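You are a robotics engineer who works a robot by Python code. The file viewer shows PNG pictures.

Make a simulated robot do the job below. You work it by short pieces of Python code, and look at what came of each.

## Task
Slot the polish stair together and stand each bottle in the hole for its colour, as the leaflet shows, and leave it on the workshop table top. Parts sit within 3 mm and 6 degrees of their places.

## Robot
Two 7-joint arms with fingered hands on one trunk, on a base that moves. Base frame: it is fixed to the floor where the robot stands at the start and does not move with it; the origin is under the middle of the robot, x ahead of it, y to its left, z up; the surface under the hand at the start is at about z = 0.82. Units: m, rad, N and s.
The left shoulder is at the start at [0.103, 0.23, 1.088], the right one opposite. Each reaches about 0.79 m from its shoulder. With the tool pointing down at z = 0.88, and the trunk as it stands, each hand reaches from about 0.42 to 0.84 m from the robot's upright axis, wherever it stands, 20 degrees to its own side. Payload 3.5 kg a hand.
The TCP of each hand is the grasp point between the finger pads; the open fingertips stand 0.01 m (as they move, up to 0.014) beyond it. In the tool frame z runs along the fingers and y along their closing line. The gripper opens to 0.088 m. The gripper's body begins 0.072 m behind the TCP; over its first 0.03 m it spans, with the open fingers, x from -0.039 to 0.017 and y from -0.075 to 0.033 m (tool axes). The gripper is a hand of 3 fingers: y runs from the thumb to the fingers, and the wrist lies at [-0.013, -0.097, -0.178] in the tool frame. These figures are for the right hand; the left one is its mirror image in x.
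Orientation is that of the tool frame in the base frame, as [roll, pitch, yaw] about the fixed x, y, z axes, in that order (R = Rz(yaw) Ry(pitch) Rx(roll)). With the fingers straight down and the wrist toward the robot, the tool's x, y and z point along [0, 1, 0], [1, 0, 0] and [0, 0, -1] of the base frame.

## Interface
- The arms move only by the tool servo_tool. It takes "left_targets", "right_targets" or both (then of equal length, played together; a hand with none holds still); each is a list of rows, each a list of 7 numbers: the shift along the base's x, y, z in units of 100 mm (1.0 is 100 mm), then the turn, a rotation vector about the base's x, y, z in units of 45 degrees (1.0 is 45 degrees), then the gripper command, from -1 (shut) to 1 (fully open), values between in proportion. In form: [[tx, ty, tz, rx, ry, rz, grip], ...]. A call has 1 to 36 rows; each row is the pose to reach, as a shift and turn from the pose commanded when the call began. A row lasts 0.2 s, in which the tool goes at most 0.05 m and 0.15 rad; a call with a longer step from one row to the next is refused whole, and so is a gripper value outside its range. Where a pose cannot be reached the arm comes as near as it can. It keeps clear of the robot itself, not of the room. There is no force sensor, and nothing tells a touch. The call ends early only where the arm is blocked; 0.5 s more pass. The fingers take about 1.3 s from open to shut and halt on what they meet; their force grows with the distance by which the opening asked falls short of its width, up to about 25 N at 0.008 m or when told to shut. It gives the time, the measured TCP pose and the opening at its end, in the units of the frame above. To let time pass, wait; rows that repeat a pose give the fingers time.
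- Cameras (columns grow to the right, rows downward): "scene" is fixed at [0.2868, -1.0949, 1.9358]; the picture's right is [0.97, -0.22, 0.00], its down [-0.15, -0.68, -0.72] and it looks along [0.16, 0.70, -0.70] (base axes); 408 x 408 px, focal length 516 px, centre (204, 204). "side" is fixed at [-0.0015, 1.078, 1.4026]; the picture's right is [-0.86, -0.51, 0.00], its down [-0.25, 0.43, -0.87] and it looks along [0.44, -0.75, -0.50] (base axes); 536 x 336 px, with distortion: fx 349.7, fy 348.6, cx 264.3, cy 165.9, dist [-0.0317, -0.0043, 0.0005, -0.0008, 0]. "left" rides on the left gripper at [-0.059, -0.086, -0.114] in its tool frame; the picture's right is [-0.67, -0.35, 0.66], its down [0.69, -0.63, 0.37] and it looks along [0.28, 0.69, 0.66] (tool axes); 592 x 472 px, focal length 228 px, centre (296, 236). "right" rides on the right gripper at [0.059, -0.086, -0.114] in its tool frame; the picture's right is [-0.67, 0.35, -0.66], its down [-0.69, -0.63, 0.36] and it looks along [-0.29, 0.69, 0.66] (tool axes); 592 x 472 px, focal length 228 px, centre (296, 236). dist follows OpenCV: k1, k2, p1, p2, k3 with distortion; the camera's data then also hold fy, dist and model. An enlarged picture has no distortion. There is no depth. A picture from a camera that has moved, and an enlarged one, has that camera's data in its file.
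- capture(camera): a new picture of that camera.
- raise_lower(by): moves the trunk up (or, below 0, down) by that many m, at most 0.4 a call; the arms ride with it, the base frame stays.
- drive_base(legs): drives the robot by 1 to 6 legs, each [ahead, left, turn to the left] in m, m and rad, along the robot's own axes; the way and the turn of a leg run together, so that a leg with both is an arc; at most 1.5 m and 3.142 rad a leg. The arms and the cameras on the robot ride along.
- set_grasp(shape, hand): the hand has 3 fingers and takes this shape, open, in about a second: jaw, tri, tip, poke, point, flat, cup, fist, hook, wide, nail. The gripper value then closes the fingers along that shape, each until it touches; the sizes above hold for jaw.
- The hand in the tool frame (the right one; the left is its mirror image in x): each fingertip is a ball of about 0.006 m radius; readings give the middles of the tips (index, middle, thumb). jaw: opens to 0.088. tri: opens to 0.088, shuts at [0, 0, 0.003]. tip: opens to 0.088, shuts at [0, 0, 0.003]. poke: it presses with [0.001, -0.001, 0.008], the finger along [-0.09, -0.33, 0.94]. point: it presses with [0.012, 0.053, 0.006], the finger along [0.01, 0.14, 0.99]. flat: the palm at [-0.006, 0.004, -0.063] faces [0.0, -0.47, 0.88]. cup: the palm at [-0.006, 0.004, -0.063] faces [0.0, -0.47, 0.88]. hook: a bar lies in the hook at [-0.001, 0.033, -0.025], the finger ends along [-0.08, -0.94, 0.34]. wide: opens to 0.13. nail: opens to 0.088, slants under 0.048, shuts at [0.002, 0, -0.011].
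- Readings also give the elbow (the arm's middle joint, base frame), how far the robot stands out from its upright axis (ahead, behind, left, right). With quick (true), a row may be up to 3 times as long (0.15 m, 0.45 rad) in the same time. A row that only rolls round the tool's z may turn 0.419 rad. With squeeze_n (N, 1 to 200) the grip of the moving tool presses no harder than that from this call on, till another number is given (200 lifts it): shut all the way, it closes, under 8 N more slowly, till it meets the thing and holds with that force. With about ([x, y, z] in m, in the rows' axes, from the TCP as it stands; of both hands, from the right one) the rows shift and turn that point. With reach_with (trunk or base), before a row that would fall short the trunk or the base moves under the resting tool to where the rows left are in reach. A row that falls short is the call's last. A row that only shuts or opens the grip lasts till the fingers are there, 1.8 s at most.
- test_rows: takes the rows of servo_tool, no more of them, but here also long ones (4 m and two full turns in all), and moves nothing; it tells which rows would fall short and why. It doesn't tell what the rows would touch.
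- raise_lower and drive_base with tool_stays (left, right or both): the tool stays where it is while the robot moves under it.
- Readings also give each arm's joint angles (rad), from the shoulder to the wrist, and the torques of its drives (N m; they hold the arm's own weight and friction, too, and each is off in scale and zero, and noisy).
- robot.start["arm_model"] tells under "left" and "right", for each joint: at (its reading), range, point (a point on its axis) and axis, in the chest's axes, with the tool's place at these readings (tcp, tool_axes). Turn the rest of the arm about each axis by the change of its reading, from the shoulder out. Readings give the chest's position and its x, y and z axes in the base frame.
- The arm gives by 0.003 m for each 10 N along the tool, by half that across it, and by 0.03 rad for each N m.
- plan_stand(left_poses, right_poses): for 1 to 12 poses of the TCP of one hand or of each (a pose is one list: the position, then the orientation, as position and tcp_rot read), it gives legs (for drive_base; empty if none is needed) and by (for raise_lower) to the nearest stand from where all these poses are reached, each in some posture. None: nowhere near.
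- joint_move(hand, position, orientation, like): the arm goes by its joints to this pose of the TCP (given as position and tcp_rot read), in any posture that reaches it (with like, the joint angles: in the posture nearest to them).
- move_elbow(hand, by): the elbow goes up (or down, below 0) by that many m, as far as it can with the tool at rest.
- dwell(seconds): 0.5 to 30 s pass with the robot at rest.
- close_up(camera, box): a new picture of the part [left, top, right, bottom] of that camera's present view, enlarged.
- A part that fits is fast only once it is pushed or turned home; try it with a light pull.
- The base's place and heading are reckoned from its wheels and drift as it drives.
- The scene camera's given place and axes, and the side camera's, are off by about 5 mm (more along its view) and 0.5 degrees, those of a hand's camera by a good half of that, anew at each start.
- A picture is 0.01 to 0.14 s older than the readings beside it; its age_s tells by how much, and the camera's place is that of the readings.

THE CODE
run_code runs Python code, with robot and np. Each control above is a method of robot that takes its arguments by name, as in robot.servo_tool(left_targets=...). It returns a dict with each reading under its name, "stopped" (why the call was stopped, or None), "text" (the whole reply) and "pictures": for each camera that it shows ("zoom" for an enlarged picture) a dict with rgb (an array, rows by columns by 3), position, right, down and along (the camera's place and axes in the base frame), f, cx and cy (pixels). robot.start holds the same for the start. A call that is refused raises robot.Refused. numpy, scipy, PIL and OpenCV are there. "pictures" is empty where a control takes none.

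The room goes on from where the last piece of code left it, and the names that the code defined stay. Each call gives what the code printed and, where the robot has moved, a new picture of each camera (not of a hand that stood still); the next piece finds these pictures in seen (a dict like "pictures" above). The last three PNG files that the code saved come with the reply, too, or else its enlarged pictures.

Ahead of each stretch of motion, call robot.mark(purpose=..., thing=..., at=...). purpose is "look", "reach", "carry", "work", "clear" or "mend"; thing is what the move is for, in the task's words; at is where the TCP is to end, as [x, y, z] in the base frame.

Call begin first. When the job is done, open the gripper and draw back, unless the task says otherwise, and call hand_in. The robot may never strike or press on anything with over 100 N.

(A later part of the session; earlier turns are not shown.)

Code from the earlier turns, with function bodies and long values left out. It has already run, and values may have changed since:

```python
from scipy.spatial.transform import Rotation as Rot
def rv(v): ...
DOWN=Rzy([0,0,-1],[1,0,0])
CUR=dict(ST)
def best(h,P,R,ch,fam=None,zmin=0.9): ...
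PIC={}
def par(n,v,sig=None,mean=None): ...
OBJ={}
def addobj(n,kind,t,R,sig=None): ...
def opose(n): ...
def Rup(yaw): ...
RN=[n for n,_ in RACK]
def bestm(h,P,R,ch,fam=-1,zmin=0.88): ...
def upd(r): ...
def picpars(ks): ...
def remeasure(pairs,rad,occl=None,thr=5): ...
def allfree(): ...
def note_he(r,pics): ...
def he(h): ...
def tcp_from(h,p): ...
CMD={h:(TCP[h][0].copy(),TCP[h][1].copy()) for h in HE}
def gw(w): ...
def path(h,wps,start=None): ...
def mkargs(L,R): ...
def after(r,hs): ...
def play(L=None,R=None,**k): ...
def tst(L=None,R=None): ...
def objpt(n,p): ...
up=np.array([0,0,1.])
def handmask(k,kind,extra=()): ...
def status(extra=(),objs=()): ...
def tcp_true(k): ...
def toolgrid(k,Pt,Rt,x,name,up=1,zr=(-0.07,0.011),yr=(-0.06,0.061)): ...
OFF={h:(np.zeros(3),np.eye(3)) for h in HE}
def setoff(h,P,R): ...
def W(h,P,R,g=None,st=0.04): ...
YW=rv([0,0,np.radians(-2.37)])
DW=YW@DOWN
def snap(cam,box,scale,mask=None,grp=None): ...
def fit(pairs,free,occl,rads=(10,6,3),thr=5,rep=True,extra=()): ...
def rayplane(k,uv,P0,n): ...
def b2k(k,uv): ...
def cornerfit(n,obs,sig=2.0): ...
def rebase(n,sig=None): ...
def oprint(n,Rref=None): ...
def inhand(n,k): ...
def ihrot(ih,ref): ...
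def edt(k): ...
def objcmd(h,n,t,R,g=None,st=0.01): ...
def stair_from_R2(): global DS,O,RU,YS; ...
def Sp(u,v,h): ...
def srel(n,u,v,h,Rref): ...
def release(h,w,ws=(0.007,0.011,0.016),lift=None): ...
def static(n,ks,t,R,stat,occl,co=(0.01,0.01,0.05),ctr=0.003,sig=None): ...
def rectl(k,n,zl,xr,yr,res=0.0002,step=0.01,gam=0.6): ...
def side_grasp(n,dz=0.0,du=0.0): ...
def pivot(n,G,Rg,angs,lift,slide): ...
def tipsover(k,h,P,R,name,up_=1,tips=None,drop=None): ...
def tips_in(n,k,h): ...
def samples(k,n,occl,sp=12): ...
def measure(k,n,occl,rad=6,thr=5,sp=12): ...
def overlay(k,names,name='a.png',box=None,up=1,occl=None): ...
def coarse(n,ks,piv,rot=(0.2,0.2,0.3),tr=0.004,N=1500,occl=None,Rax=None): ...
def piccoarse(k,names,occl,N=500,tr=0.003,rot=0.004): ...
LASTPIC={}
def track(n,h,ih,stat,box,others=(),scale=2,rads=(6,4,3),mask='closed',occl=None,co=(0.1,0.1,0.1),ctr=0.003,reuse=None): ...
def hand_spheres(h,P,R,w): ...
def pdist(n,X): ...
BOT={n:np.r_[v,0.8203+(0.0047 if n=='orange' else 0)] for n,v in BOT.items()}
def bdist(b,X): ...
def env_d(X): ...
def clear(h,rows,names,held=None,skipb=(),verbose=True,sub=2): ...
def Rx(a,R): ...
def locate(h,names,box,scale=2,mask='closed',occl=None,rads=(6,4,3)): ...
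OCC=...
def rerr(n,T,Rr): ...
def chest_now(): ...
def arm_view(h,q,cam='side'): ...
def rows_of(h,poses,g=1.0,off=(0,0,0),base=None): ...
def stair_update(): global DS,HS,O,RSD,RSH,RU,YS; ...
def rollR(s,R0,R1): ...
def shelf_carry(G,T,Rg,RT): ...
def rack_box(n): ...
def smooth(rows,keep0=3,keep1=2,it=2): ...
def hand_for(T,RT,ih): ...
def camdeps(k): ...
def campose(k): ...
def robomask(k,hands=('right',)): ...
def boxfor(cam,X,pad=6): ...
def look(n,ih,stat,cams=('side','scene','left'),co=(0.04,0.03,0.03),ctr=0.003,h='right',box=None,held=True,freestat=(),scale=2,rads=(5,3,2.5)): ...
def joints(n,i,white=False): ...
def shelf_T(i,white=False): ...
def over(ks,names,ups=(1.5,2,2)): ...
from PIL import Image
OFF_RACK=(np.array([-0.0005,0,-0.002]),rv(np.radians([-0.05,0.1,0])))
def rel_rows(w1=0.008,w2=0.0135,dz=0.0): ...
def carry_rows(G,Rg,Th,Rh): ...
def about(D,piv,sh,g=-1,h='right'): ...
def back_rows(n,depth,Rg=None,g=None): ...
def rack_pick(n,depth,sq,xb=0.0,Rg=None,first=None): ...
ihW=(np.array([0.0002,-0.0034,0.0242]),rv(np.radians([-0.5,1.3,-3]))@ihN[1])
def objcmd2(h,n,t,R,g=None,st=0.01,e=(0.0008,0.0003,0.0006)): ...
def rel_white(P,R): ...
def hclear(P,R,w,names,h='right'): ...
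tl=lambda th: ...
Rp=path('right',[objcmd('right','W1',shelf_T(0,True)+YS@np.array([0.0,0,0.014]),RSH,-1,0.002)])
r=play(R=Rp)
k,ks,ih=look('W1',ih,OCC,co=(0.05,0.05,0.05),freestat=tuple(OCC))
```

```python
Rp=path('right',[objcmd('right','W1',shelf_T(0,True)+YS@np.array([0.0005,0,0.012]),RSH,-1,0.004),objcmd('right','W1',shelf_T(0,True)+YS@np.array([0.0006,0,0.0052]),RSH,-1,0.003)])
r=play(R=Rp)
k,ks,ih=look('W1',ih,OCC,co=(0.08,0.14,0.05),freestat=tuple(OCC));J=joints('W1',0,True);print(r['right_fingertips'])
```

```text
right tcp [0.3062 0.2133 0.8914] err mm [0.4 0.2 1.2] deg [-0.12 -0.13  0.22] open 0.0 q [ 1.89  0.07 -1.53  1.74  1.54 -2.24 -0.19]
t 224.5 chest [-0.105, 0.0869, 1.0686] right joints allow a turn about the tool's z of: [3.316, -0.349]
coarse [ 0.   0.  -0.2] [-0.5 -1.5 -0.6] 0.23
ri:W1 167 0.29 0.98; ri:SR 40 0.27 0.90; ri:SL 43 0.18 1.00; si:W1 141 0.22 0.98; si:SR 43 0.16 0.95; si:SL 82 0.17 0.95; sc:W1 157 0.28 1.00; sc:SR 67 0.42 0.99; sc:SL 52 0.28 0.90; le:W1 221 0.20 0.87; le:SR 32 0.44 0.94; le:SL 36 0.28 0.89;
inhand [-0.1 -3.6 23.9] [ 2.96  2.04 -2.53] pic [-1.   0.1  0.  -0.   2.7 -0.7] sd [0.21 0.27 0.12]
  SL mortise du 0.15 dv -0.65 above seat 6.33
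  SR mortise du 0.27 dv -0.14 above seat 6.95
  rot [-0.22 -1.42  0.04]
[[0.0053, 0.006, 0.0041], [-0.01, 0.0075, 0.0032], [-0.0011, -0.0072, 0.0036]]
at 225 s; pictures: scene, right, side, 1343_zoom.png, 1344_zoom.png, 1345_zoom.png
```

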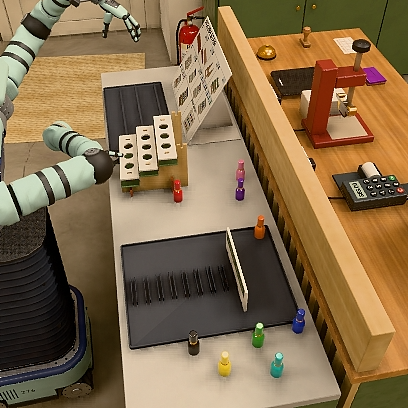

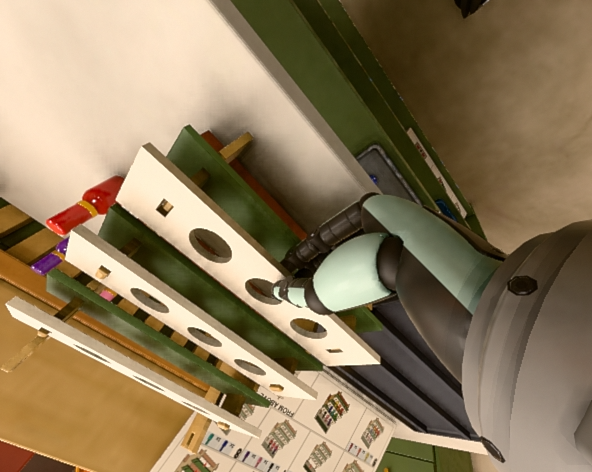

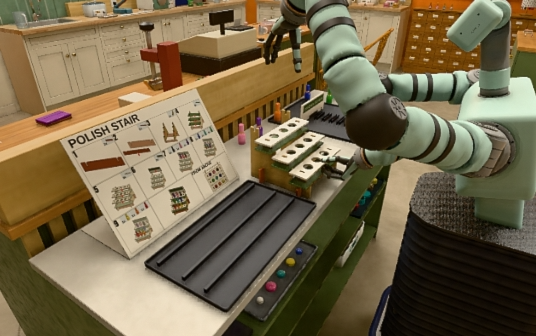

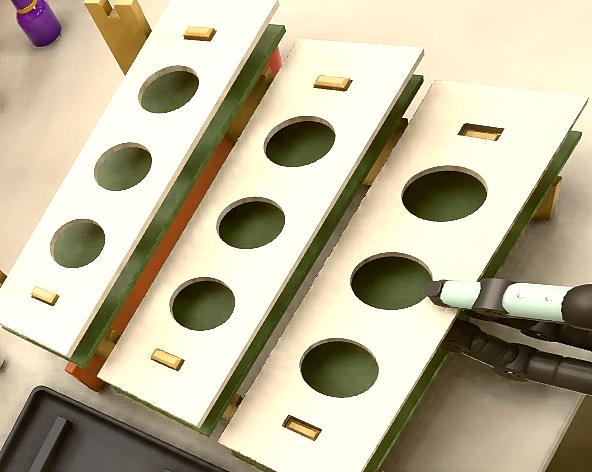

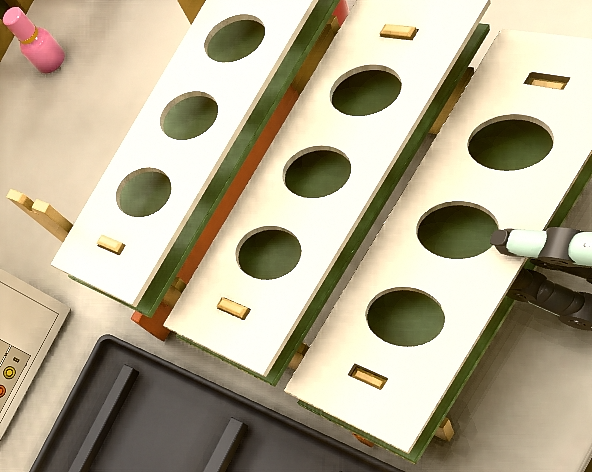

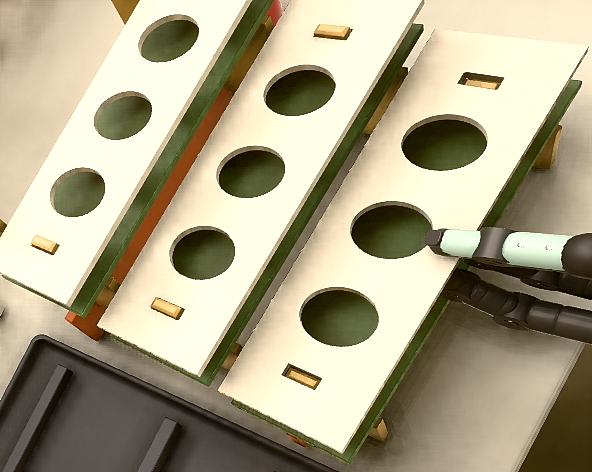

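```python
P0,R0=CMD['right'];Rp=rel_white(P0-0.0018*up+YS@np.array([0,0.0004,0]),R0)
robot.mark(purpose='clear',thing='third white hole plate',at=[float(x) for x in Rp[-1][0]])
r=play(R=Rp)
OBJ['W1']['t0']=shelf_T(0,True);OBJ['W1']['R0']=RSH;par('o_W1',np.zeros(6),[0.02]*3+[0.3]*3)
k,ks,_=look('W1',ih,OCC,co=(0.05,0.08,0.02),held=False,freestat=tuple(OCC));J=joints('W1',0,True);J=joints('W2',1,True);J=joints('W3',2,True);stair_update()
```

```text
right tcp [0.2742 0.2145 0.9053] err mm [ 0.3 -1.7  2.8] deg [-0.18 -0.18  0.18] open 0.0124 q [ 1.97  0.04 -1.54  1.8   1.68 -2.31 -0.05]
t 226.9 chest [-0.1051, 0.0869, 1.0686] right joints allow a turn about the tool's z of: [3.491, -0.175]
coarse [-0.5 -0.2  0. ] [0.1 0.3 0. ] 0.19
ri:W1 132 0.25 0.99; ri:SR 54 0.37 0.87; ri:SL 41 0.27 0.95; si:W1 147 0.15 0.99; si:SR 43 0.19 0.95; si:SL 81 0.15 0.99; sc:W1 159 0.19 1.00; sc:SR 68 0.48 0.93; sc:SL 51 0.31 0.92; le:W1 227 0.18 0.98; le:SR 40 0.44 0.88; le:SL 37 0.30 0.92;
inhand [ 0.6 15.1 55.6] [ 1.41  2.17 -2.27] pic [-0.6  0.6 -1.   0.7  3.6  1. ] sd [0.21 0.27 0.12]
  SL mortise du -0.46 dv -0.53 above seat -0.08
  SR mortise du -0.46 dv -0.21 above seat -0.13
  rot [-0.01  0.14 -0.01]
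  SL mortise du -0.39 dv -0.32 above seat 0.04
  SR mortise du -0.45 dv -0.02 above seat 0.00
  rot [-0.01  0.06 -0.03]
  SL mortise du -0.33 dv 0.10 above seat 0.16
  SR mortise du -0.40 dv 0.37 above seat 0.11
  rot [-0.01 -0.03 -0.03]
O [0.299  0.2157 0.8204] -5.036332964787901 span 0.17029046590545743
at 227 s; pictures: scene, right, side, 1362_zoom.png, 1363_zoom.png, 1364_zoom.png
```

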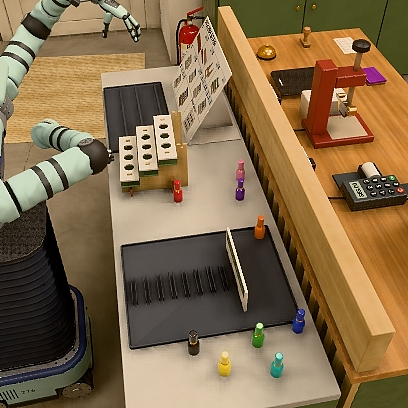

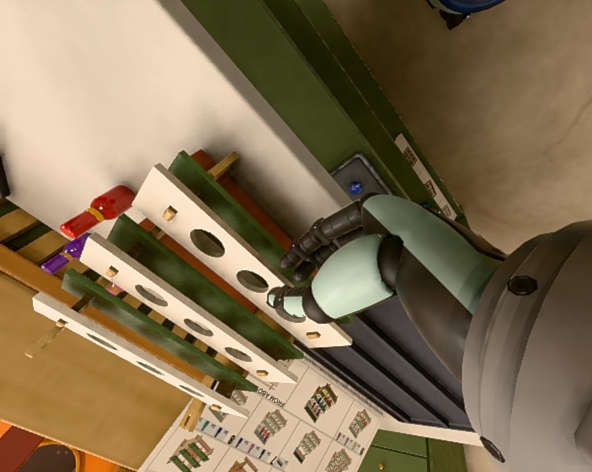

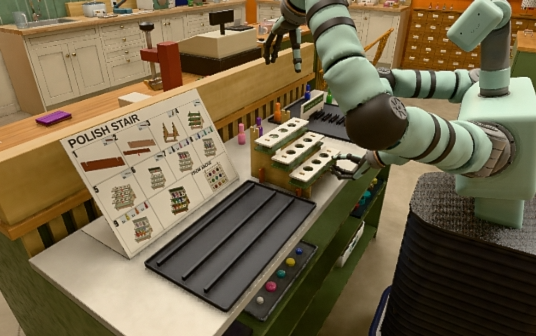

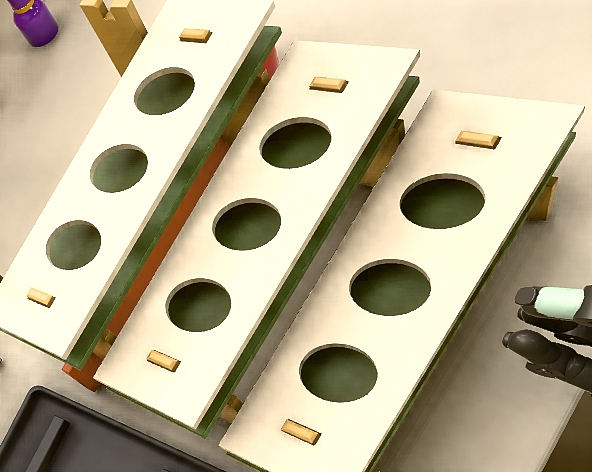

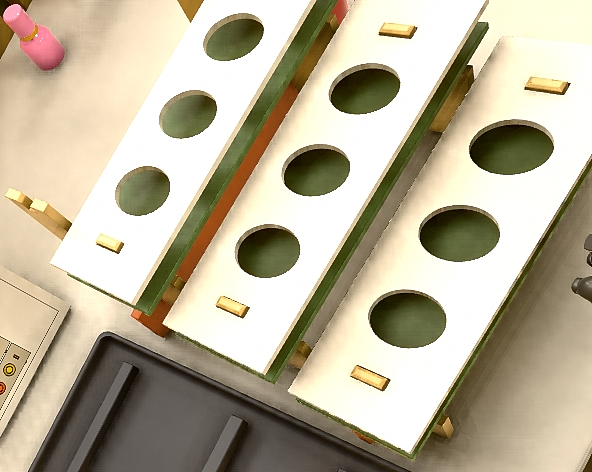

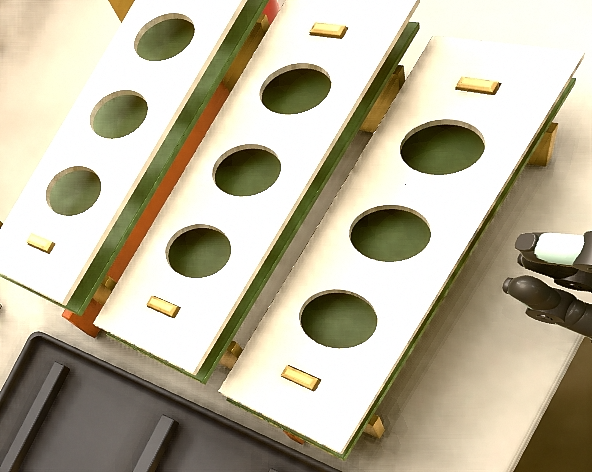

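```python
OCC.append('W1')
G,Rp=back_rows('sign',0.012,g=gw(0.018));print(G,len(Rp));s=tst(R=Rp);print(s);o=clear('right',Rp,OCC+RN)
def sign_T(): return (objpt('SL',[0.195,0.146,0])+objpt('SR',[0.195,0.146,0]))/2
RSG=YS@YW.T@opose('sign')[1];RSG=YS@np.array([[0,0,1],[1,0,0],[0,1,0.]]);print(RSG.round(3),sign_T())
ihS=(np.array([0,-0.003,0.071]),DW.T@(YW@np.array([[0,0,1],[1,0,0],[0,1,0.]])));print(ihS)
Th,Rh=hand_for(sign_T(),RSG,ihS);print(Th,np.allclose(Rh,DS))
for dz in(0,0.05):
    X,rr=hand_spheres('right',Th+dz*up,Rh,0.006);XL,rl=hand_spheres('left',*CMD['left'],0.088)
    print('hands gap',(np.linalg.norm(X[:,None]-XL[None],axis=2)-rr[:,None]-rl[None]).min())
print(CUR['text'])
```

```text
[ 0.5513 -0.2783  0.8964] 30
every row is in reach
clear [(np.float64(11.1), 'sign', 'hand', 'row30', 's24'), (np.float64(18.9), 'W1', 'hand', 'row1', 's0')]
[[ 0.088  0.     0.996]
 [ 0.996  0.    -0.088]
 [ 0.     1.     0.   ]] [0.4934 0.1988 0.9662]
(array([ 0.   , -0.003,  0.071]), array([[ 1.,  0., -0.],
       [-0.,  0.,  1.],
       [ 0., -1.,  0.]]))
[0.4963 0.1985 1.0372] True
hands gap 0.06776406123893869
hands gap 0.05292632423404438
time: 226.9
left_position: [0.3619, 0.3805, 1.2112]
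left_tcp_rot: [3.14, 0.002, 1.125]
left_opening: 0.0825
left_shape: jaw
left_fingertips: [[-0.0048, 0.0491, 0.0024], [0.0095, 0.0492, 0.0028], [0.0004, -0.0498, 0.0007]]
left_joint angles: [1.958, 1.463, -0.815, 1.538, 2.48, -2.051, 0.911]
left_joint torques: [9.42, 0.56, 5.01, -0.97, -0.07, 0.17, 0.12]
left_elbow: [0.1034, 0.5545, 1.1911]
right_position: [0.2751, 0.2157, 0.9061]
right_tcp_rot: [-1.596, 0.041, -1.622]
right_opening: 0.0124
right_shape: jaw
right_fingertips: [[0.005, 0.0132, 0.0034], [-0.0095, 0.0128, 0.0026], [0.0001, -0.0137, 0.0038]]
right_joint angles: [1.974, 0.038, -1.536, 1.799, 1.684, -2.306, -0.049]
right_joint torques: [9.53, 3.95, 5.84, -0.58, -0.34, -0.44, -0.09]
right_elbow: [0.2238, -0.0115, 1.0931]
right joints allow a turn about the tool's z of: [3.491, -0.175]
trunk travel left (down, up): [-0.15, 0.304]
robot x, y, heading: [-0.1504, 0.0828, 0.006]
stands out: [0.579, 0.256, 0.538, 0.311]
chest position: [-0.1051, 0.0869, 1.0686]
chest axes: [[0.9697, 0.0028, -0.2441], [-0.0034, 1.0, -0.002], [0.2441, 0.0028, 0.9697]]
at 227 s; pictures: scene, side
```

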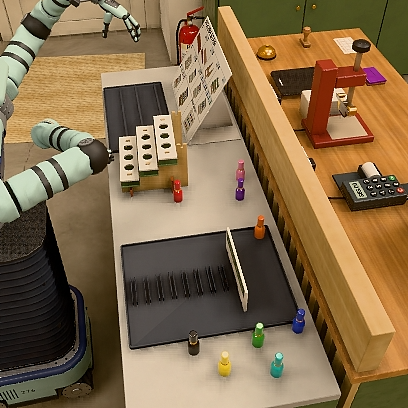

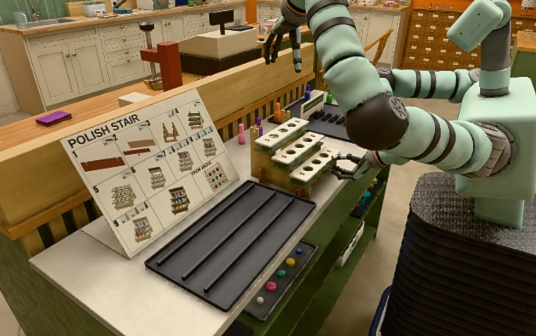

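```python
ch=chest_now()
print('sign',best('right',Th,Rh,ch,-1).round(2));print('sign+',best('right',Th+0.05*up,Rh,ch,-1).round(2))
BOT['yellow']=np.array([0.455,-0.53,0.8203])
HOLE={'black':(2,-0.05),'pink':(2,0),'purple':(2,0.05),'blue':(1,-0.05),'teal':(1,0),'green':(1,0.05),'yellow':(0,-0.05),'orange':(0,0),'red':(0,0.05)}
def hole_T(c): i,v=HOLE[c];return Sp(0.03+0.06*i,v,0.046+0.036*i)
Ry=lambda a: rv([0,0,np.radians(a)])@DOWN
def report(ch):
    for c in HOLE:
        s=''
        for a in(-45,-20,0,20,45):
            b=best('right',BOT[c]+0.068*up,Ry(a),ch,-1);s+=' %d:%s'%(a,'--' if b is None else '%.2f'%b[10])
        s+='  | hole'
        for a in(0,30,50,70,85):
            b=best('right',hole_T(c)+0.068*up,Ry(a),ch,-1);b2=best('right',hole_T(c)+0.11*up,Ry(a),ch,-1);s+=' %d:%s'%(a,'--' if b is None or b2 is None else '%.2f'%min(b[10],b2[10]))
        print(c.ljust(7),s)
report(ch)
for d in([0.10,-0.08,0],[0.13,-0.085,0],[0.08,-0.15,0]):
    print(d);report((ch[0]+np.array(d),ch[1]))
```

```text
sign [ 2.24  0.18 -1.55  0.68  1.95 -1.58  1.57  0.22 -0.02  1.18  0.58]
sign+ [ 2.3   0.09 -1.45  0.43  1.98 -1.68  1.44  0.2   0.    1.19  0.4 ]
black    -45:0.93 -20:0.98 0:1.10 20:1.02 45:0.74  | hole 0:0.87 30:0.97 50:0.95 70:0.84 85:0.73
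pink     -45:-- -20:-- 0:-- 20:-- 45:--  | hole 0:0.73 30:0.85 50:0.86 70:0.75 85:0.62
purple   -45:-- -20:-- 0:-- 20:-- 45:--  | hole 0:0.50 30:0.66 50:0.68 70:0.51 85:--
blue     -45:-- -20:-- 0:-- 20:-- 45:--  | hole 0:0.87 30:0.83 50:0.87 70:0.93 85:0.81
teal     -45:-- -20:-- 0:-- 20:-- 45:--  | hole 0:0.78 30:0.90 50:0.94 70:0.88 85:0.75
green    -45:0.39 -20:0.22 0:-- 20:-- 45:--  | hole 0:0.60 30:0.74 50:0.79 70:0.75 85:0.67
yellow   -45:1.05 -20:0.96 0:0.73 20:-- 45:--  | hole 0:0.66 30:0.61 50:0.64 70:0.73 85:0.82
orange   -45:-- -20:-- 0:-- 20:-- 45:--  | hole 0:0.68 30:0.77 50:0.78 70:0.86 85:0.86
red      -45:0.45 -20:0.75 0:0.90 20:0.89 45:0.97  | hole 0:0.59 30:0.74 50:0.81 70:0.83 85:0.77
[0.1, -0.08, 0]
black    -45:0.41 -20:0.43 0:0.45 20:0.48 45:0.64  | hole 0:0.73 30:0.85 50:0.89 70:0.85 85:0.75
pink     -45:-- -20:-- 0:-- 20:-- 45:--  | hole 0:0.56 30:0.71 50:0.75 70:0.75 85:0.65
purple   -45:-- -20:0.69 0:0.82 20:0.90 45:0.84  | hole 0:0.33 30:0.52 50:0.58 70:0.57 85:0.49
blue     -45:0.84 -20:0.88 0:0.74 20:0.24 45:--  | hole 0:0.60 30:0.73 50:0.73 70:0.79 85:0.84
teal     -45:1.15 -20:1.10 0:0.93 20:0.62 45:--  | hole 0:0.54 30:0.69 50:0.76 70:0.79 85:0.74
green    -45:0.99 -20:1.01 0:1.11 20:0.91 45:0.64  | hole 0:0.35 30:0.53 50:0.60 70:0.63 85:0.60
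yellow   -45:0.73 -20:0.80 0:0.91 20:1.00 45:0.70  | hole 0:0.43 30:0.59 50:0.57 70:0.61 85:0.67
orange   -45:0.84 -20:1.16 0:1.22 20:1.18 45:0.97  | hole 0:0.47 30:0.62 50:0.71 70:0.76 85:0.77
red      -45:0.30 -20:0.47 0:0.70 20:0.65 45:0.68  | hole 0:0.31 30:0.47 50:0.55 70:0.60 85:0.61
[0.13, -0.085, 0]
black    -45:0.29 -20:0.27 0:0.35 20:0.39 45:0.33  | hole 0:0.68 30:0.84 50:0.86 70:0.87 85:0.78
pink     -45:-- -20:-- 0:0.45 20:0.58 45:0.44  | hole 0:0.56 30:0.70 50:0.76 70:0.76 85:0.68
purple   -45:0.55 -20:0.77 0:0.89 20:0.96 45:0.99  | hole 0:0.35 30:0.53 50:0.60 70:0.60 85:0.55
blue     -45:1.10 -20:1.12 0:1.01 20:0.78 45:--  | hole 0:0.52 30:0.67 50:0.66 70:0.71 85:0.79
teal     -45:1.17 -20:1.21 0:1.10 20:0.90 45:0.18  | hole 0:0.52 30:0.67 50:0.74 70:0.79 85:0.76
green    -45:0.85 -20:0.86 0:0.96 20:1.08 45:0.71  | hole 0:0.34 30:0.51 50:0.59 70:0.63 85:0.62
yellow   -45:0.67 -20:0.71 0:0.81 20:0.91 45:0.65  | hole 0:0.37 30:0.54 50:0.51 70:0.54 85:0.60
orange   -45:0.71 -20:1.12 0:1.09 20:1.12 45:1.16  | hole 0:0.43 30:0.59 50:0.67 70:0.72 85:0.75
red      -45:0.31 -20:0.40 0:0.60 20:0.56 45:0.58  | hole 0:0.28 30:0.44 50:0.53 70:0.58 85:0.59
[0.08, -0.15, 0]
black    -45:0.37 -20:0.36 0:0.42 20:0.53 45:0.67  | hole 0:0.46 30:0.63 50:0.68 70:0.66 85:0.56
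pink     -45:-- -20:-- 0:-- 20:-- 45:--  | hole 0:-- 30:0.40 50:0.46 70:0.41 85:--
purple   -45:-- -20:-- 0:-- 20:0.26 45:--  | hole 0:-- 30:-- 50:-- 70:-- 85:--
blue     -45:0.83 -20:0.91 0:0.83 20:0.57 45:--  | hole 0:0.46 30:0.63 50:0.69 70:0.72 85:0.68
teal     -45:1.23 -20:1.24 0:1.13 20:0.92 45:0.36  | hole 0:0.25 30:0.44 50:0.52 70:0.54 85:0.50
green    -45:0.96 -20:0.95 0:1.01 20:1.08 45:0.75  | hole 0:-- 30:0.20 50:0.29 70:0.29 85:0.15
yellow   -45:0.64 -20:0.66 0:0.74 20:0.88 45:0.79  | hole 0:0.41 30:0.57 50:0.65 70:0.70 85:0.70
orange   -45:0.51 -20:0.89 0:0.98 20:0.96 45:0.73  | hole 0:0.23 30:0.41 50:0.49 70:0.53 85:0.53
red      -45:0.36 -20:0.55 0:0.73 20:0.83 45:0.92  | hole 0:-- 30:0.21 50:0.30 70:0.34 85:0.32
at 227 s; pictures: none, as the robot has not moved
```

```python
robot.mark(purpose='reach',thing='sign',at=[float(x) for x in G])
r=play(R=Rp)
G,r=rack_pick('sign',0.012,10)
```

```text
right tcp [ 0.5525 -0.2805  0.922 ] err mm [ 1.7 -2.3  1.6] deg [ 0.01 -0.02 -0.02] open 0.0155 q [ 1.5   1.2  -1.07  1.21  1.65 -1.23  0.8 ]
t 234.1 chest [-0.1055, 0.0845, 1.068] right joints allow a turn about the tool's z of: [1.571, -0.873]
Traceback (most recent call last):
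  File "code29", line 11, in fit
    if rep: report(bl)
            ~~~~~~^^^^
  File "code128", line 11, in report
    b=best('right',BOT[c]+0.068*up,Ry(a),ch,-1);s+=' %d:%s'%(a,'--' if b is None else '%.2f'%b[10])
  File "code14", line 3, in best
    s=allik(h,P,R,ch,0.06)
  File "code13", line 21, in allik
    m=AMn[h];cp,cR=chest;Pc=cR.T@(np.array(P,float)-cp);G=cR.T@R@m['tool_axes']
             ^^^^^
ValueError: not enough values to unpack (expected 2, got 1)
at 234 s; pictures: scene, right, side, 1370_zoom.png, 1371_zoom.png
```

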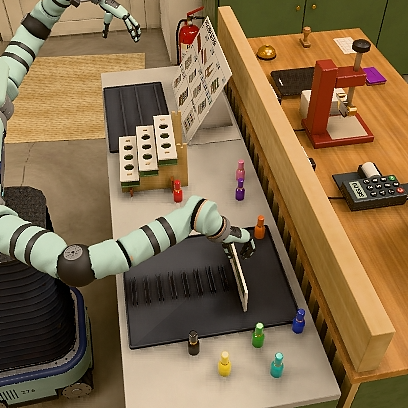

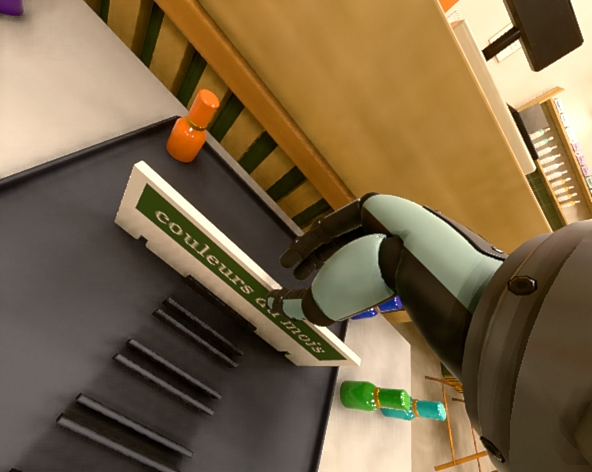

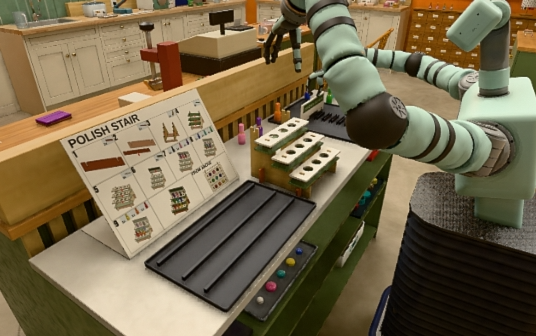

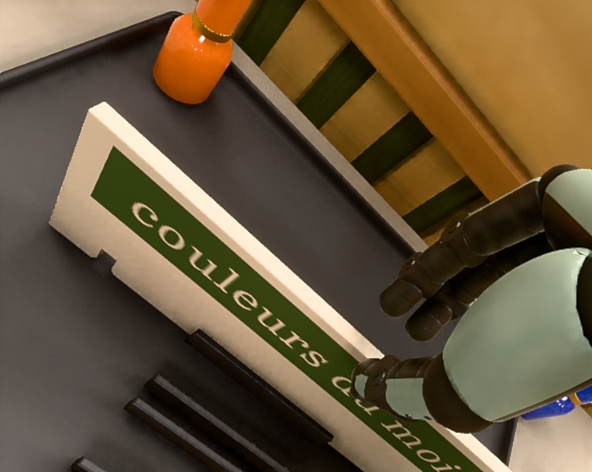

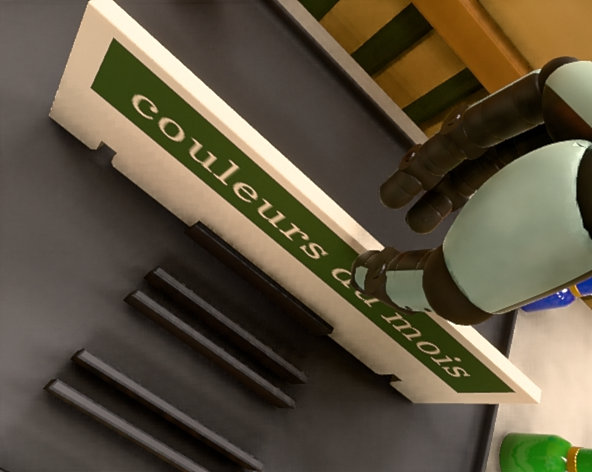

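```python
reach_report=report
def report(bl):
    print(' | '.join('%s %d med %.2f inl %.2f'%(b['tag'],len(b['q']),np.median(np.abs(b['f']()*b['sg'])),(np.abs(b['f']()*b['sg'])<1.2).mean()) for b in bl))
import types
mine={'Ry','about','tl','lift','HOLE','hole_T','hclear','sign_T','rel_rows','back_rows','old','save','pts','src'}
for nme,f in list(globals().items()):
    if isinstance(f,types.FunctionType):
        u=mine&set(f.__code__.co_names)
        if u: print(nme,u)
G,r=rack_pick('sign',0.012,10)
```

```text
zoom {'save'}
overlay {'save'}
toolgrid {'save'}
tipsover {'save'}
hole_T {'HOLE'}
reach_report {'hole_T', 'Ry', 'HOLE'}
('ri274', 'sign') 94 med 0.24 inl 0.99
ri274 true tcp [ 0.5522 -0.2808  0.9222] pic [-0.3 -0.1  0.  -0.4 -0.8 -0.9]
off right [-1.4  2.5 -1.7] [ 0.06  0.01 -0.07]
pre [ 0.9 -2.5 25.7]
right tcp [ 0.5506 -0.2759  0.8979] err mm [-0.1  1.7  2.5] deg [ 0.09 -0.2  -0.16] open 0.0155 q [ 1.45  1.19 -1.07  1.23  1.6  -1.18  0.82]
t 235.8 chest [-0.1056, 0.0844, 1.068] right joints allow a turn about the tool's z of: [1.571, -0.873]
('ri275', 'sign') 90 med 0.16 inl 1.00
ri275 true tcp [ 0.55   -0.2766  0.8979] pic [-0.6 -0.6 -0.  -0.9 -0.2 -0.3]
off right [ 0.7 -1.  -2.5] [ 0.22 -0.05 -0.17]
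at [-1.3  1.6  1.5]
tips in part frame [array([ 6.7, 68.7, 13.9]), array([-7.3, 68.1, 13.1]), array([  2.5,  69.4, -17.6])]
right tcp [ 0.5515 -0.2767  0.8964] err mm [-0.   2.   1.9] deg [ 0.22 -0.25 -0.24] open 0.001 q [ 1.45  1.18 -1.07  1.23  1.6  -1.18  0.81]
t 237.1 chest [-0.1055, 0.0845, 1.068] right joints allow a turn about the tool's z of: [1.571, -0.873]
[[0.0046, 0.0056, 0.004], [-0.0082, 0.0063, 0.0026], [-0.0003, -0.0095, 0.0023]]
at 237 s; pictures: scene, right, side, 1374_zoom.png, 1377_zoom.png, 1378_zoom.png
```

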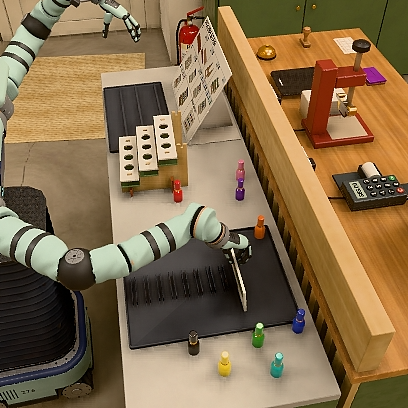

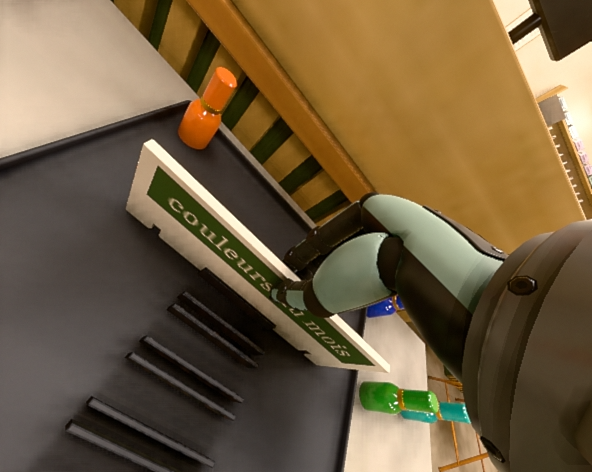

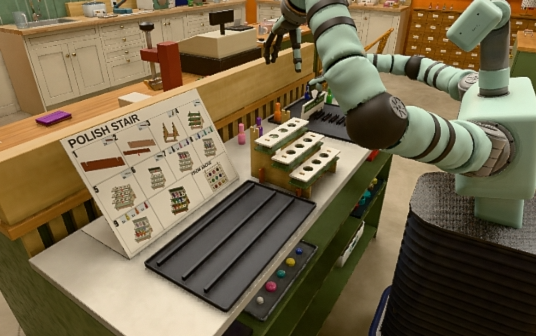

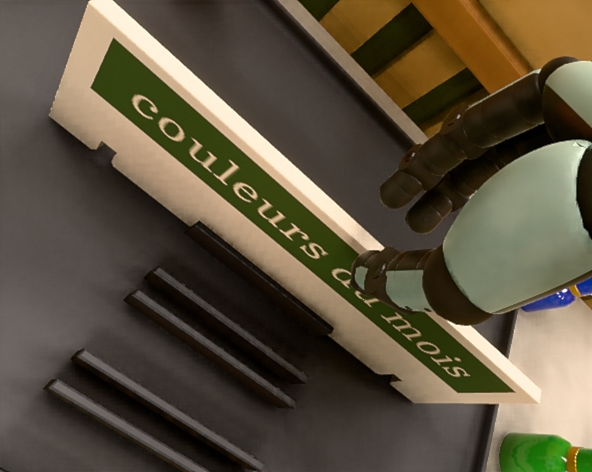

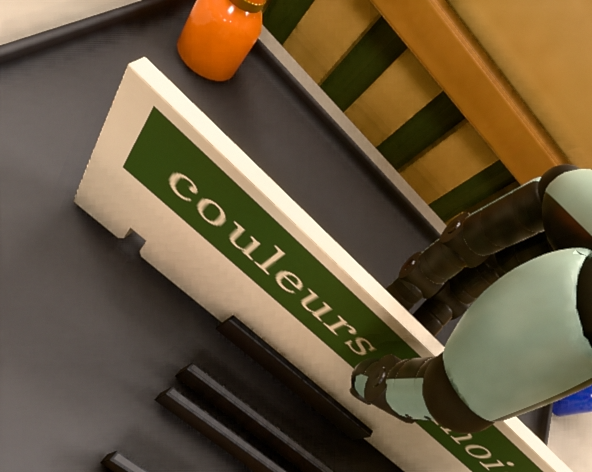

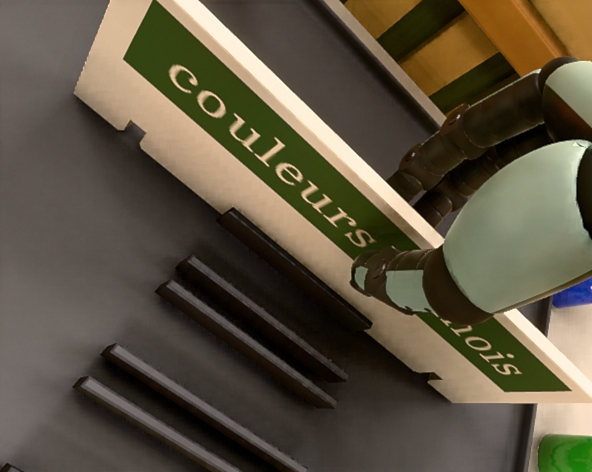

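```python
RN.remove('sign');P0=CMD['right'][0].copy();OFF['right']=OFF_RACK;G=P0-OFF_RACK[0]
Th,Rh=hand_for(sign_T(),RSG,ihS)
pts=[(G+0.024*up,DW,0.009),(G+0.07*up,DW,0.025),(np.array([0.535,-0.22,1.025]),DW,0.04),(np.array([0.515,-0.10,1.08]),DW,0.04),(np.array([0.503,0.03,1.095]),DS,0.04),(np.array([0.497,0.16,1.092]),DS,0.035),(Th+0.042*up,DS,0.02)]
Rp=smooth(path('right',[W('right',p_,R_,-1,st) for p_,R_,st in pts]),4,1)
print(len(Rp));s=tst(R=Rp);print(s);o=clear('right',Rp,OCC,held=('sign',ihS,0.002))
if 'every row' in s and min(x[0] for x in o if x[1]!='table')>8:
    robot.mark(purpose='carry',thing='sign',at=[float(x) for x in Th])
    r=play(R=Rp);print(r['right_fingertips'])
```

```text
23
right hand would fall short: row 23 (row 23: the arm would meet the robot's body; short by 0.011 m and 0.0 rad; no clear posture reaches the last pose from here; it does with the base 0.1 m ahead and 0.0 to the left; it does with the tool turned by [0.175, -0.192, 0.0] rad about the base axes; with reach_with the robot looks for a place from which the rows are in reach)
clear [(np.float64(6.0), 'table', 'load', 'row1', 's38'), (np.float64(16.0), 'SL', 'load', 'row23', 's36'), (np.float64(16.0), 'SR', 'load', 'row23', 's1')]
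at 237 s; pictures: scene, side
```

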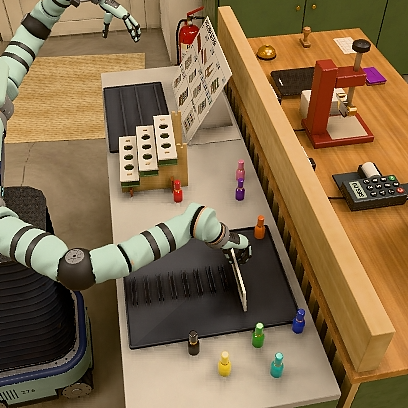

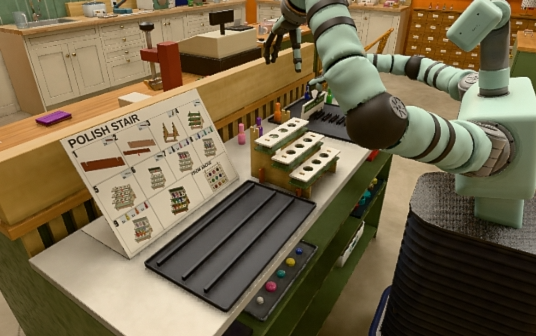

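```python
def pose6(P,R): return [float(x) for x in P]+[float(x) for x in Rot.from_matrix(R).as_euler('xyz')]
sets={'sign':[pose6(Th,DS),pose6(Th+0.045*up,DS)],
 'picks':[pose6(BOT[c]+0.068*up,Ry(a)) for c,a in(('pink',20),('purple',20),('orange',0),('blue',-20),('teal',-20),('black',0),('red',20))],
 'holes':[pose6(hole_T(c)+0.068*up,Ry(a)) for c,a in(('purple',70),('black',70),('green',50),('red',50),('yellow',50))]+[pose6(hole_T('purple')+0.11*up,Ry(70))]}
for n_,v_ in sets.items(): print(n_,robot.plan_stand(right_poses=v_)['text'])
allp=sets['sign']+[sets['picks'][i] for i in(0,3,4,5,6)]+[sets['holes'][i] for i in(0,2,3,4,5)]
print(robot.plan_stand(right_poses=allp)['text'])
ch=chest_now()
for d in([0.12,0,0],[0.13,-0.03,0],[0.13,-0.055,0]):
    c2=(ch[0]+np.array(d),ch[1]);print(d,best('right',Th+0.045*up,DS,c2,-1).round(2));reach_report(c2)
```

```text
sign legs: [[0.15, 0.075, 0.0]]
by: 0.0
picks legs: [[0.15, -0.075, 0.0]]
by: -0.1
holes legs: [[0.15, 0.0, 0.0]]
by: 0.0
legs: [[0.075, -0.225, 0.0], [0.0, 0.0, 1.047]]
by: 0.0
[0.12, 0, 0] [ 2.24  0.38 -1.25  1.31  2.01 -2.06  2.17  0.34 -0.08  1.21  0.73]
black    -45:0.45 -20:0.39 0:0.40 20:0.42 45:0.45  | hole 0:0.70 30:0.64 50:0.67 70:0.76 85:0.74
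pink     -45:-- -20:0.65 0:0.79 20:0.86 45:0.77  | hole 0:0.72 30:0.80 50:0.81 70:0.88 85:0.79
purple   -45:0.67 -20:1.01 0:1.10 20:1.15 45:1.10  | hole 0:0.66 30:0.79 50:0.84 70:0.82 85:0.74
blue     -45:0.71 -20:0.68 0:0.35 20:-- 45:--  | hole 0:0.51 30:0.43 50:0.45 70:0.52 85:0.61
teal     -45:0.92 -20:0.79 0:0.45 20:-- 45:--  | hole 0:0.55 30:0.60 50:0.60 70:0.66 85:0.74
green    -45:1.12 -20:1.17 0:1.15 20:0.96 45:0.45  | hole 0:0.58 30:0.77 50:0.77 70:0.83 85:0.82
yellow   -45:0.93 -20:1.02 0:1.09 20:0.91 45:0.63  | hole 0:0.31 30:0.28 50:0.27 70:0.33 85:0.40
orange   -45:0.85 -20:1.12 0:1.12 20:1.20 45:1.07  | hole 0:0.37 30:0.45 50:0.44 70:0.48 85:0.55
red      -45:0.23 -20:0.37 0:0.43 20:0.41 45:0.45  | hole 0:0.43 30:0.64 50:0.62 70:0.65 85:0.71
[0.13, -0.03, 0] [ 2.24  0.27 -1.19  1.21  1.99 -2.12  2.19  0.35 -0.08  1.2   0.67]
black    -45:0.36 -20:0.36 0:0.36 20:0.40 45:0.26  | hole 0:0.67 30:0.69 50:0.71 70:0.79 85:0.78
pink     -45:-- -20:0.55 0:0.71 20:0.79 45:0.76  | hole 0:0.69 30:0.84 50:0.87 70:0.86 85:0.77
purple   -45:0.65 -20:0.94 0:1.04 20:1.11 45:1.09  | hole 0:0.56 30:0.71 50:0.76 70:0.77 85:0.68
blue     -45:0.94 -20:0.93 0:0.77 20:0.28 45:--  | hole 0:0.49 30:0.50 50:0.50 70:0.57 85:0.65
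teal     -45:1.12 -20:1.04 0:0.84 20:0.40 45:--  | hole 0:0.53 30:0.68 50:0.67 70:0.72 85:0.79
green    -45:0.98 -20:1.02 0:1.14 20:1.05 45:0.66  | hole 0:0.53 30:0.68 50:0.75 70:0.79 85:0.77
yellow   -45:0.80 -20:0.88 0:0.99 20:0.85 45:0.65  | hole 0:0.31 30:0.35 50:0.34 70:0.39 85:0.45
orange   -45:0.77 -20:1.08 0:1.07 20:1.13 45:1.12  | hole 0:0.37 30:0.54 50:0.51 70:0.55 85:0.61
red      -45:0.26 -20:0.36 0:0.46 20:0.43 45:0.47  | hole 0:0.43 30:0.60 50:0.68 70:0.72 85:0.76
[0.13, -0.055, 0] [ 2.36  0.21 -1.35  1.08  2.05 -1.94  2.09  0.33 -0.08  1.22  0.61]
black    -45:0.35 -20:0.34 0:0.35 20:0.39 45:0.26  | hole 0:0.67 30:0.77 50:0.78 70:0.85 85:0.79
pink     -45:-- -20:0.27 0:0.60 20:0.70 45:0.64  | hole 0:0.65 30:0.78 50:0.83 70:0.84 85:0.75
purple   -45:0.66 -20:0.86 0:0.97 20:1.04 45:1.04  | hole 0:0.47 30:0.63 50:0.69 70:0.69 85:0.62
blue     -45:1.02 -20:1.03 0:0.90 20:0.60 45:--  | hole 0:0.50 30:0.58 50:0.58 70:0.63 85:0.71
teal     -45:1.21 -20:1.15 0:0.99 20:0.70 45:--  | hole 0:0.55 30:0.74 50:0.75 70:0.80 85:0.83
green    -45:0.92 -20:0.95 0:1.05 20:1.05 45:0.66  | hole 0:0.44 30:0.60 50:0.68 70:0.72 85:0.70
yellow   -45:0.73 -20:0.80 0:0.91 20:0.90 45:0.64  | hole 0:0.33 30:0.44 50:0.42 70:0.46 85:0.52
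orange   -45:0.74 -20:1.09 0:1.07 20:1.12 45:1.14  | hole 0:0.39 30:0.63 50:0.60 70:0.63 85:0.69
red      -45:0.28 -20:0.38 0:0.53 20:0.49 45:0.51  | hole 0:0.37 30:0.53 50:0.61 70:0.67 85:0.68
at 237 s; pictures: scene, side
```

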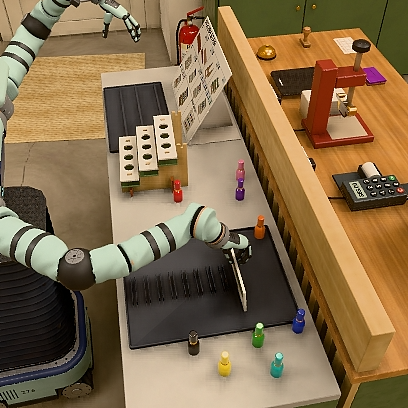

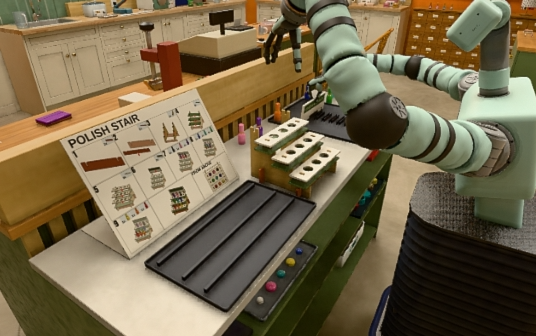

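```python
bx,by,bh=CUR['robot x, y, heading']
def chest_at(x,y,hd):
    Rz_=rv([0,0,hd-bh]);return (Rz_@(ch[0]-np.array([bx,by,0]))+np.array([x,y,0]),Rz_@ch[1])
for st_ in((-0.10,-0.02,0.40),(-0.11,-0.05,0.5),(-0.08,-0.02,0.35)):
    c2=chest_at(*st_);print(st_,best('right',Th+0.045*up,DS,c2,-1).round(2));reach_report(c2)
kb=snap('scene',[0,170,140,408],4,None);Image.fromarray(PIC[kb]['rgb']).save('a.png')
kb2=snap('side',[280,140,536,336],4,None);Image.fromarray(PIC[kb2]['rgb']).save('b.png')
print(robot.start['text'][:1500])
```

```text
(-0.1, -0.02, 0.4) [ 2.18  0.57 -1.37  1.13  2.   -2.08  2.15  0.34 -0.08  1.2   0.79]
black    -45:0.10 -20:0.04 0:0.05 20:0.10 45:0.19  | hole 0:0.69 30:0.74 50:0.76 70:0.84 85:0.81
pink     -45:-- -20:0.47 0:0.76 20:0.83 45:0.70  | hole 0:0.73 30:0.92 50:0.93 70:1.01 85:0.92
purple   -45:0.65 -20:1.00 0:1.23 20:1.23 45:1.15  | hole 0:0.79 30:0.96 50:1.01 70:0.97 85:0.87
blue     -45:0.99 -20:0.98 0:0.84 20:0.52 45:--  | hole 0:0.52 30:0.55 50:0.55 70:0.61 85:0.69
teal     -45:1.17 -20:1.09 0:0.92 20:0.61 45:--  | hole 0:0.57 30:0.73 50:0.73 70:0.78 85:0.86
green    -45:0.97 -20:0.49 0:0.49 20:0.34 45:0.57  | hole 0:0.64 30:0.95 50:0.92 70:0.97 85:0.96
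yellow   -45:0.26 -20:0.22 0:0.24 20:0.30 45:0.42  | hole 0:0.37 30:0.41 50:0.39 70:0.43 85:0.50
orange   -45:0.75 -20:1.09 0:1.07 20:1.13 45:1.08  | hole 0:0.43 30:0.60 50:0.57 70:0.61 85:0.67
red      -45:0.18 -20:0.32 0:0.50 20:0.47 45:0.50  | hole 0:0.49 30:0.82 50:0.78 70:0.80 85:0.86
(-0.11, -0.05, 0.5) [ 2.18  0.62 -1.43  1.09  2.01 -2.07  2.16  0.34 -0.08  1.21  0.79]
black    -45:-- -20:-- 0:-- 20:0.03 45:0.12  | hole 0:0.68 30:0.75 50:0.77 70:0.85 85:0.85
pink     -45:-- -20:0.45 0:0.76 20:0.83 45:0.72  | hole 0:0.73 30:0.94 50:0.95 70:1.01 85:0.91
purple   -45:0.63 -20:0.97 0:1.22 20:1.22 45:1.17  | hole 0:0.79 30:0.99 50:1.04 70:1.02 85:0.95
blue     -45:1.05 -20:1.05 0:0.93 20:0.68 45:--  | hole 0:0.51 30:0.57 50:0.57 70:0.62 85:0.70
teal     -45:0.52 -20:0.49 0:0.40 20:0.53 45:--  | hole 0:0.57 30:0.76 50:0.75 70:0.80 85:0.87
green    -45:0.46 -20:0.39 0:0.39 20:0.37 45:0.44  | hole 0:0.65 30:0.98 50:0.95 70:1.00 85:1.00
yellow   -45:0.17 -20:0.14 0:0.17 20:0.24 45:0.36  | hole 0:0.37 30:0.43 50:0.41 70:0.45 85:0.51
orange   -45:0.71 -20:1.06 0:1.04 20:1.09 45:1.12  | hole 0:0.43 30:0.63 50:0.60 70:0.63 85:0.69
red      -45:0.19 -20:0.30 0:0.51 20:0.47 45:0.50  | hole 0:0.52 30:0.85 50:0.81 70:0.83 85:0.89
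(-0.08, -0.02, 0.35) [ 2.18  0.49 -1.31  1.13  2.   -2.13  2.2   0.35 -0.08  1.2   0.73]
black    -45:0.12 -20:0.05 0:0.05 20:0.09 45:0.18  | hole 0:0.67 30:0.73 50:0.74 70:0.82 85:0.84
pink     -45:-- -20:0.55 0:0.81 20:0.89 45:0.78  | hole 0:0.71 30:0.92 50:0.92 70:0.99 85:0.90
purple   -45:0.61 -20:0.95 0:1.19 20:1.18 45:1.20  | hole 0:0.75 30:0.90 50:0.95 70:0.94 85:0.84
blue     -45:1.08 -20:1.08 0:0.97 20:0.72 45:--  | hole 0:0.49 30:0.55 50:0.55 70:0.60 85:0.68
teal     -45:1.19 -20:1.15 0:1.04 20:0.78 45:--  | hole 0:0.55 30:0.74 50:0.73 70:0.77 85:0.85
green    -45:0.90 -20:0.50 0:0.50 20:0.72 45:0.68  | hole 0:0.61 30:0.88 50:0.93 70:0.97 85:0.93
yellow   -45:0.26 -20:0.22 0:0.24 20:0.28 45:0.38  | hole 0:0.34 30:0.42 50:0.39 70:0.43 85:0.49
orange   -45:0.69 -20:1.03 0:1.01 20:1.06 45:1.13  | hole 0:0.42 30:0.61 50:0.58 70:0.61 85:0.67
red      -45:0.21 -20:0.31 0:0.49 20:0.45 45:0.47  | hole 0:0.49 30:0.81 50:0.78 70:0.80 85:0.86
time: 0.0
left_position: [0.5253, 0.0027, 1.1425]
left_tcp_rot: [-3.139, -0.001, 1.571]
left_opening: 0.0877
left_shape: jaw
left_fingertips: [[-0.0045, 0.0485, 0.0023], [0.0091, 0.0497, 0.0028], [0.0001, -0.0497, 0.0006]]
left_joint angles: [2.405, 0.812, -1.41, 1.597, 2.178, -1.852, 1.901]
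left_joint torques: [12.24, 3.29, 5.56, -2.58, -0.32, -0.08, 0.09]
left_elbow: [0.3371, 0.2841, 1.2714]
right_position: [0.4103, -0.3832, 1.1419]
right_tcp_rot: [3.141, -0.003, 1.571]
right_opening: 0.0875
right_shape: jaw
right_fingertips: [[0.005, 0.0489, 0.0019], [-0.009, 0.0503, 0.0027], [0.0, -0.0496, 0.0015]]
right_joint angles: [0.951, 2.473, -0.384, 1.986, 2.608, -1.234, 0.632]
right_joint torques: [2.1, 7.17, 4.17, -3.2, -0.1, 0.22, 0.06]
right_elbow: [0.0348, -0.4468, 1.2709]
trunk travel left (down, up): [-0.15, 0.305]
robot x, y, heading: [0.0022, -0.0009, -0.002]
stands out: [0.588, 0.242, 0.343, 0.521]
chest position: [0.0461, -0.0016, 1.0669]
chest axes: [[0.9696, 0.0003, -0.2448], [0.0, 1.0, 0.0012], [0.2448, -0.0011, 0.9696]]
at 237 s; pictures: a.png, b.png
```

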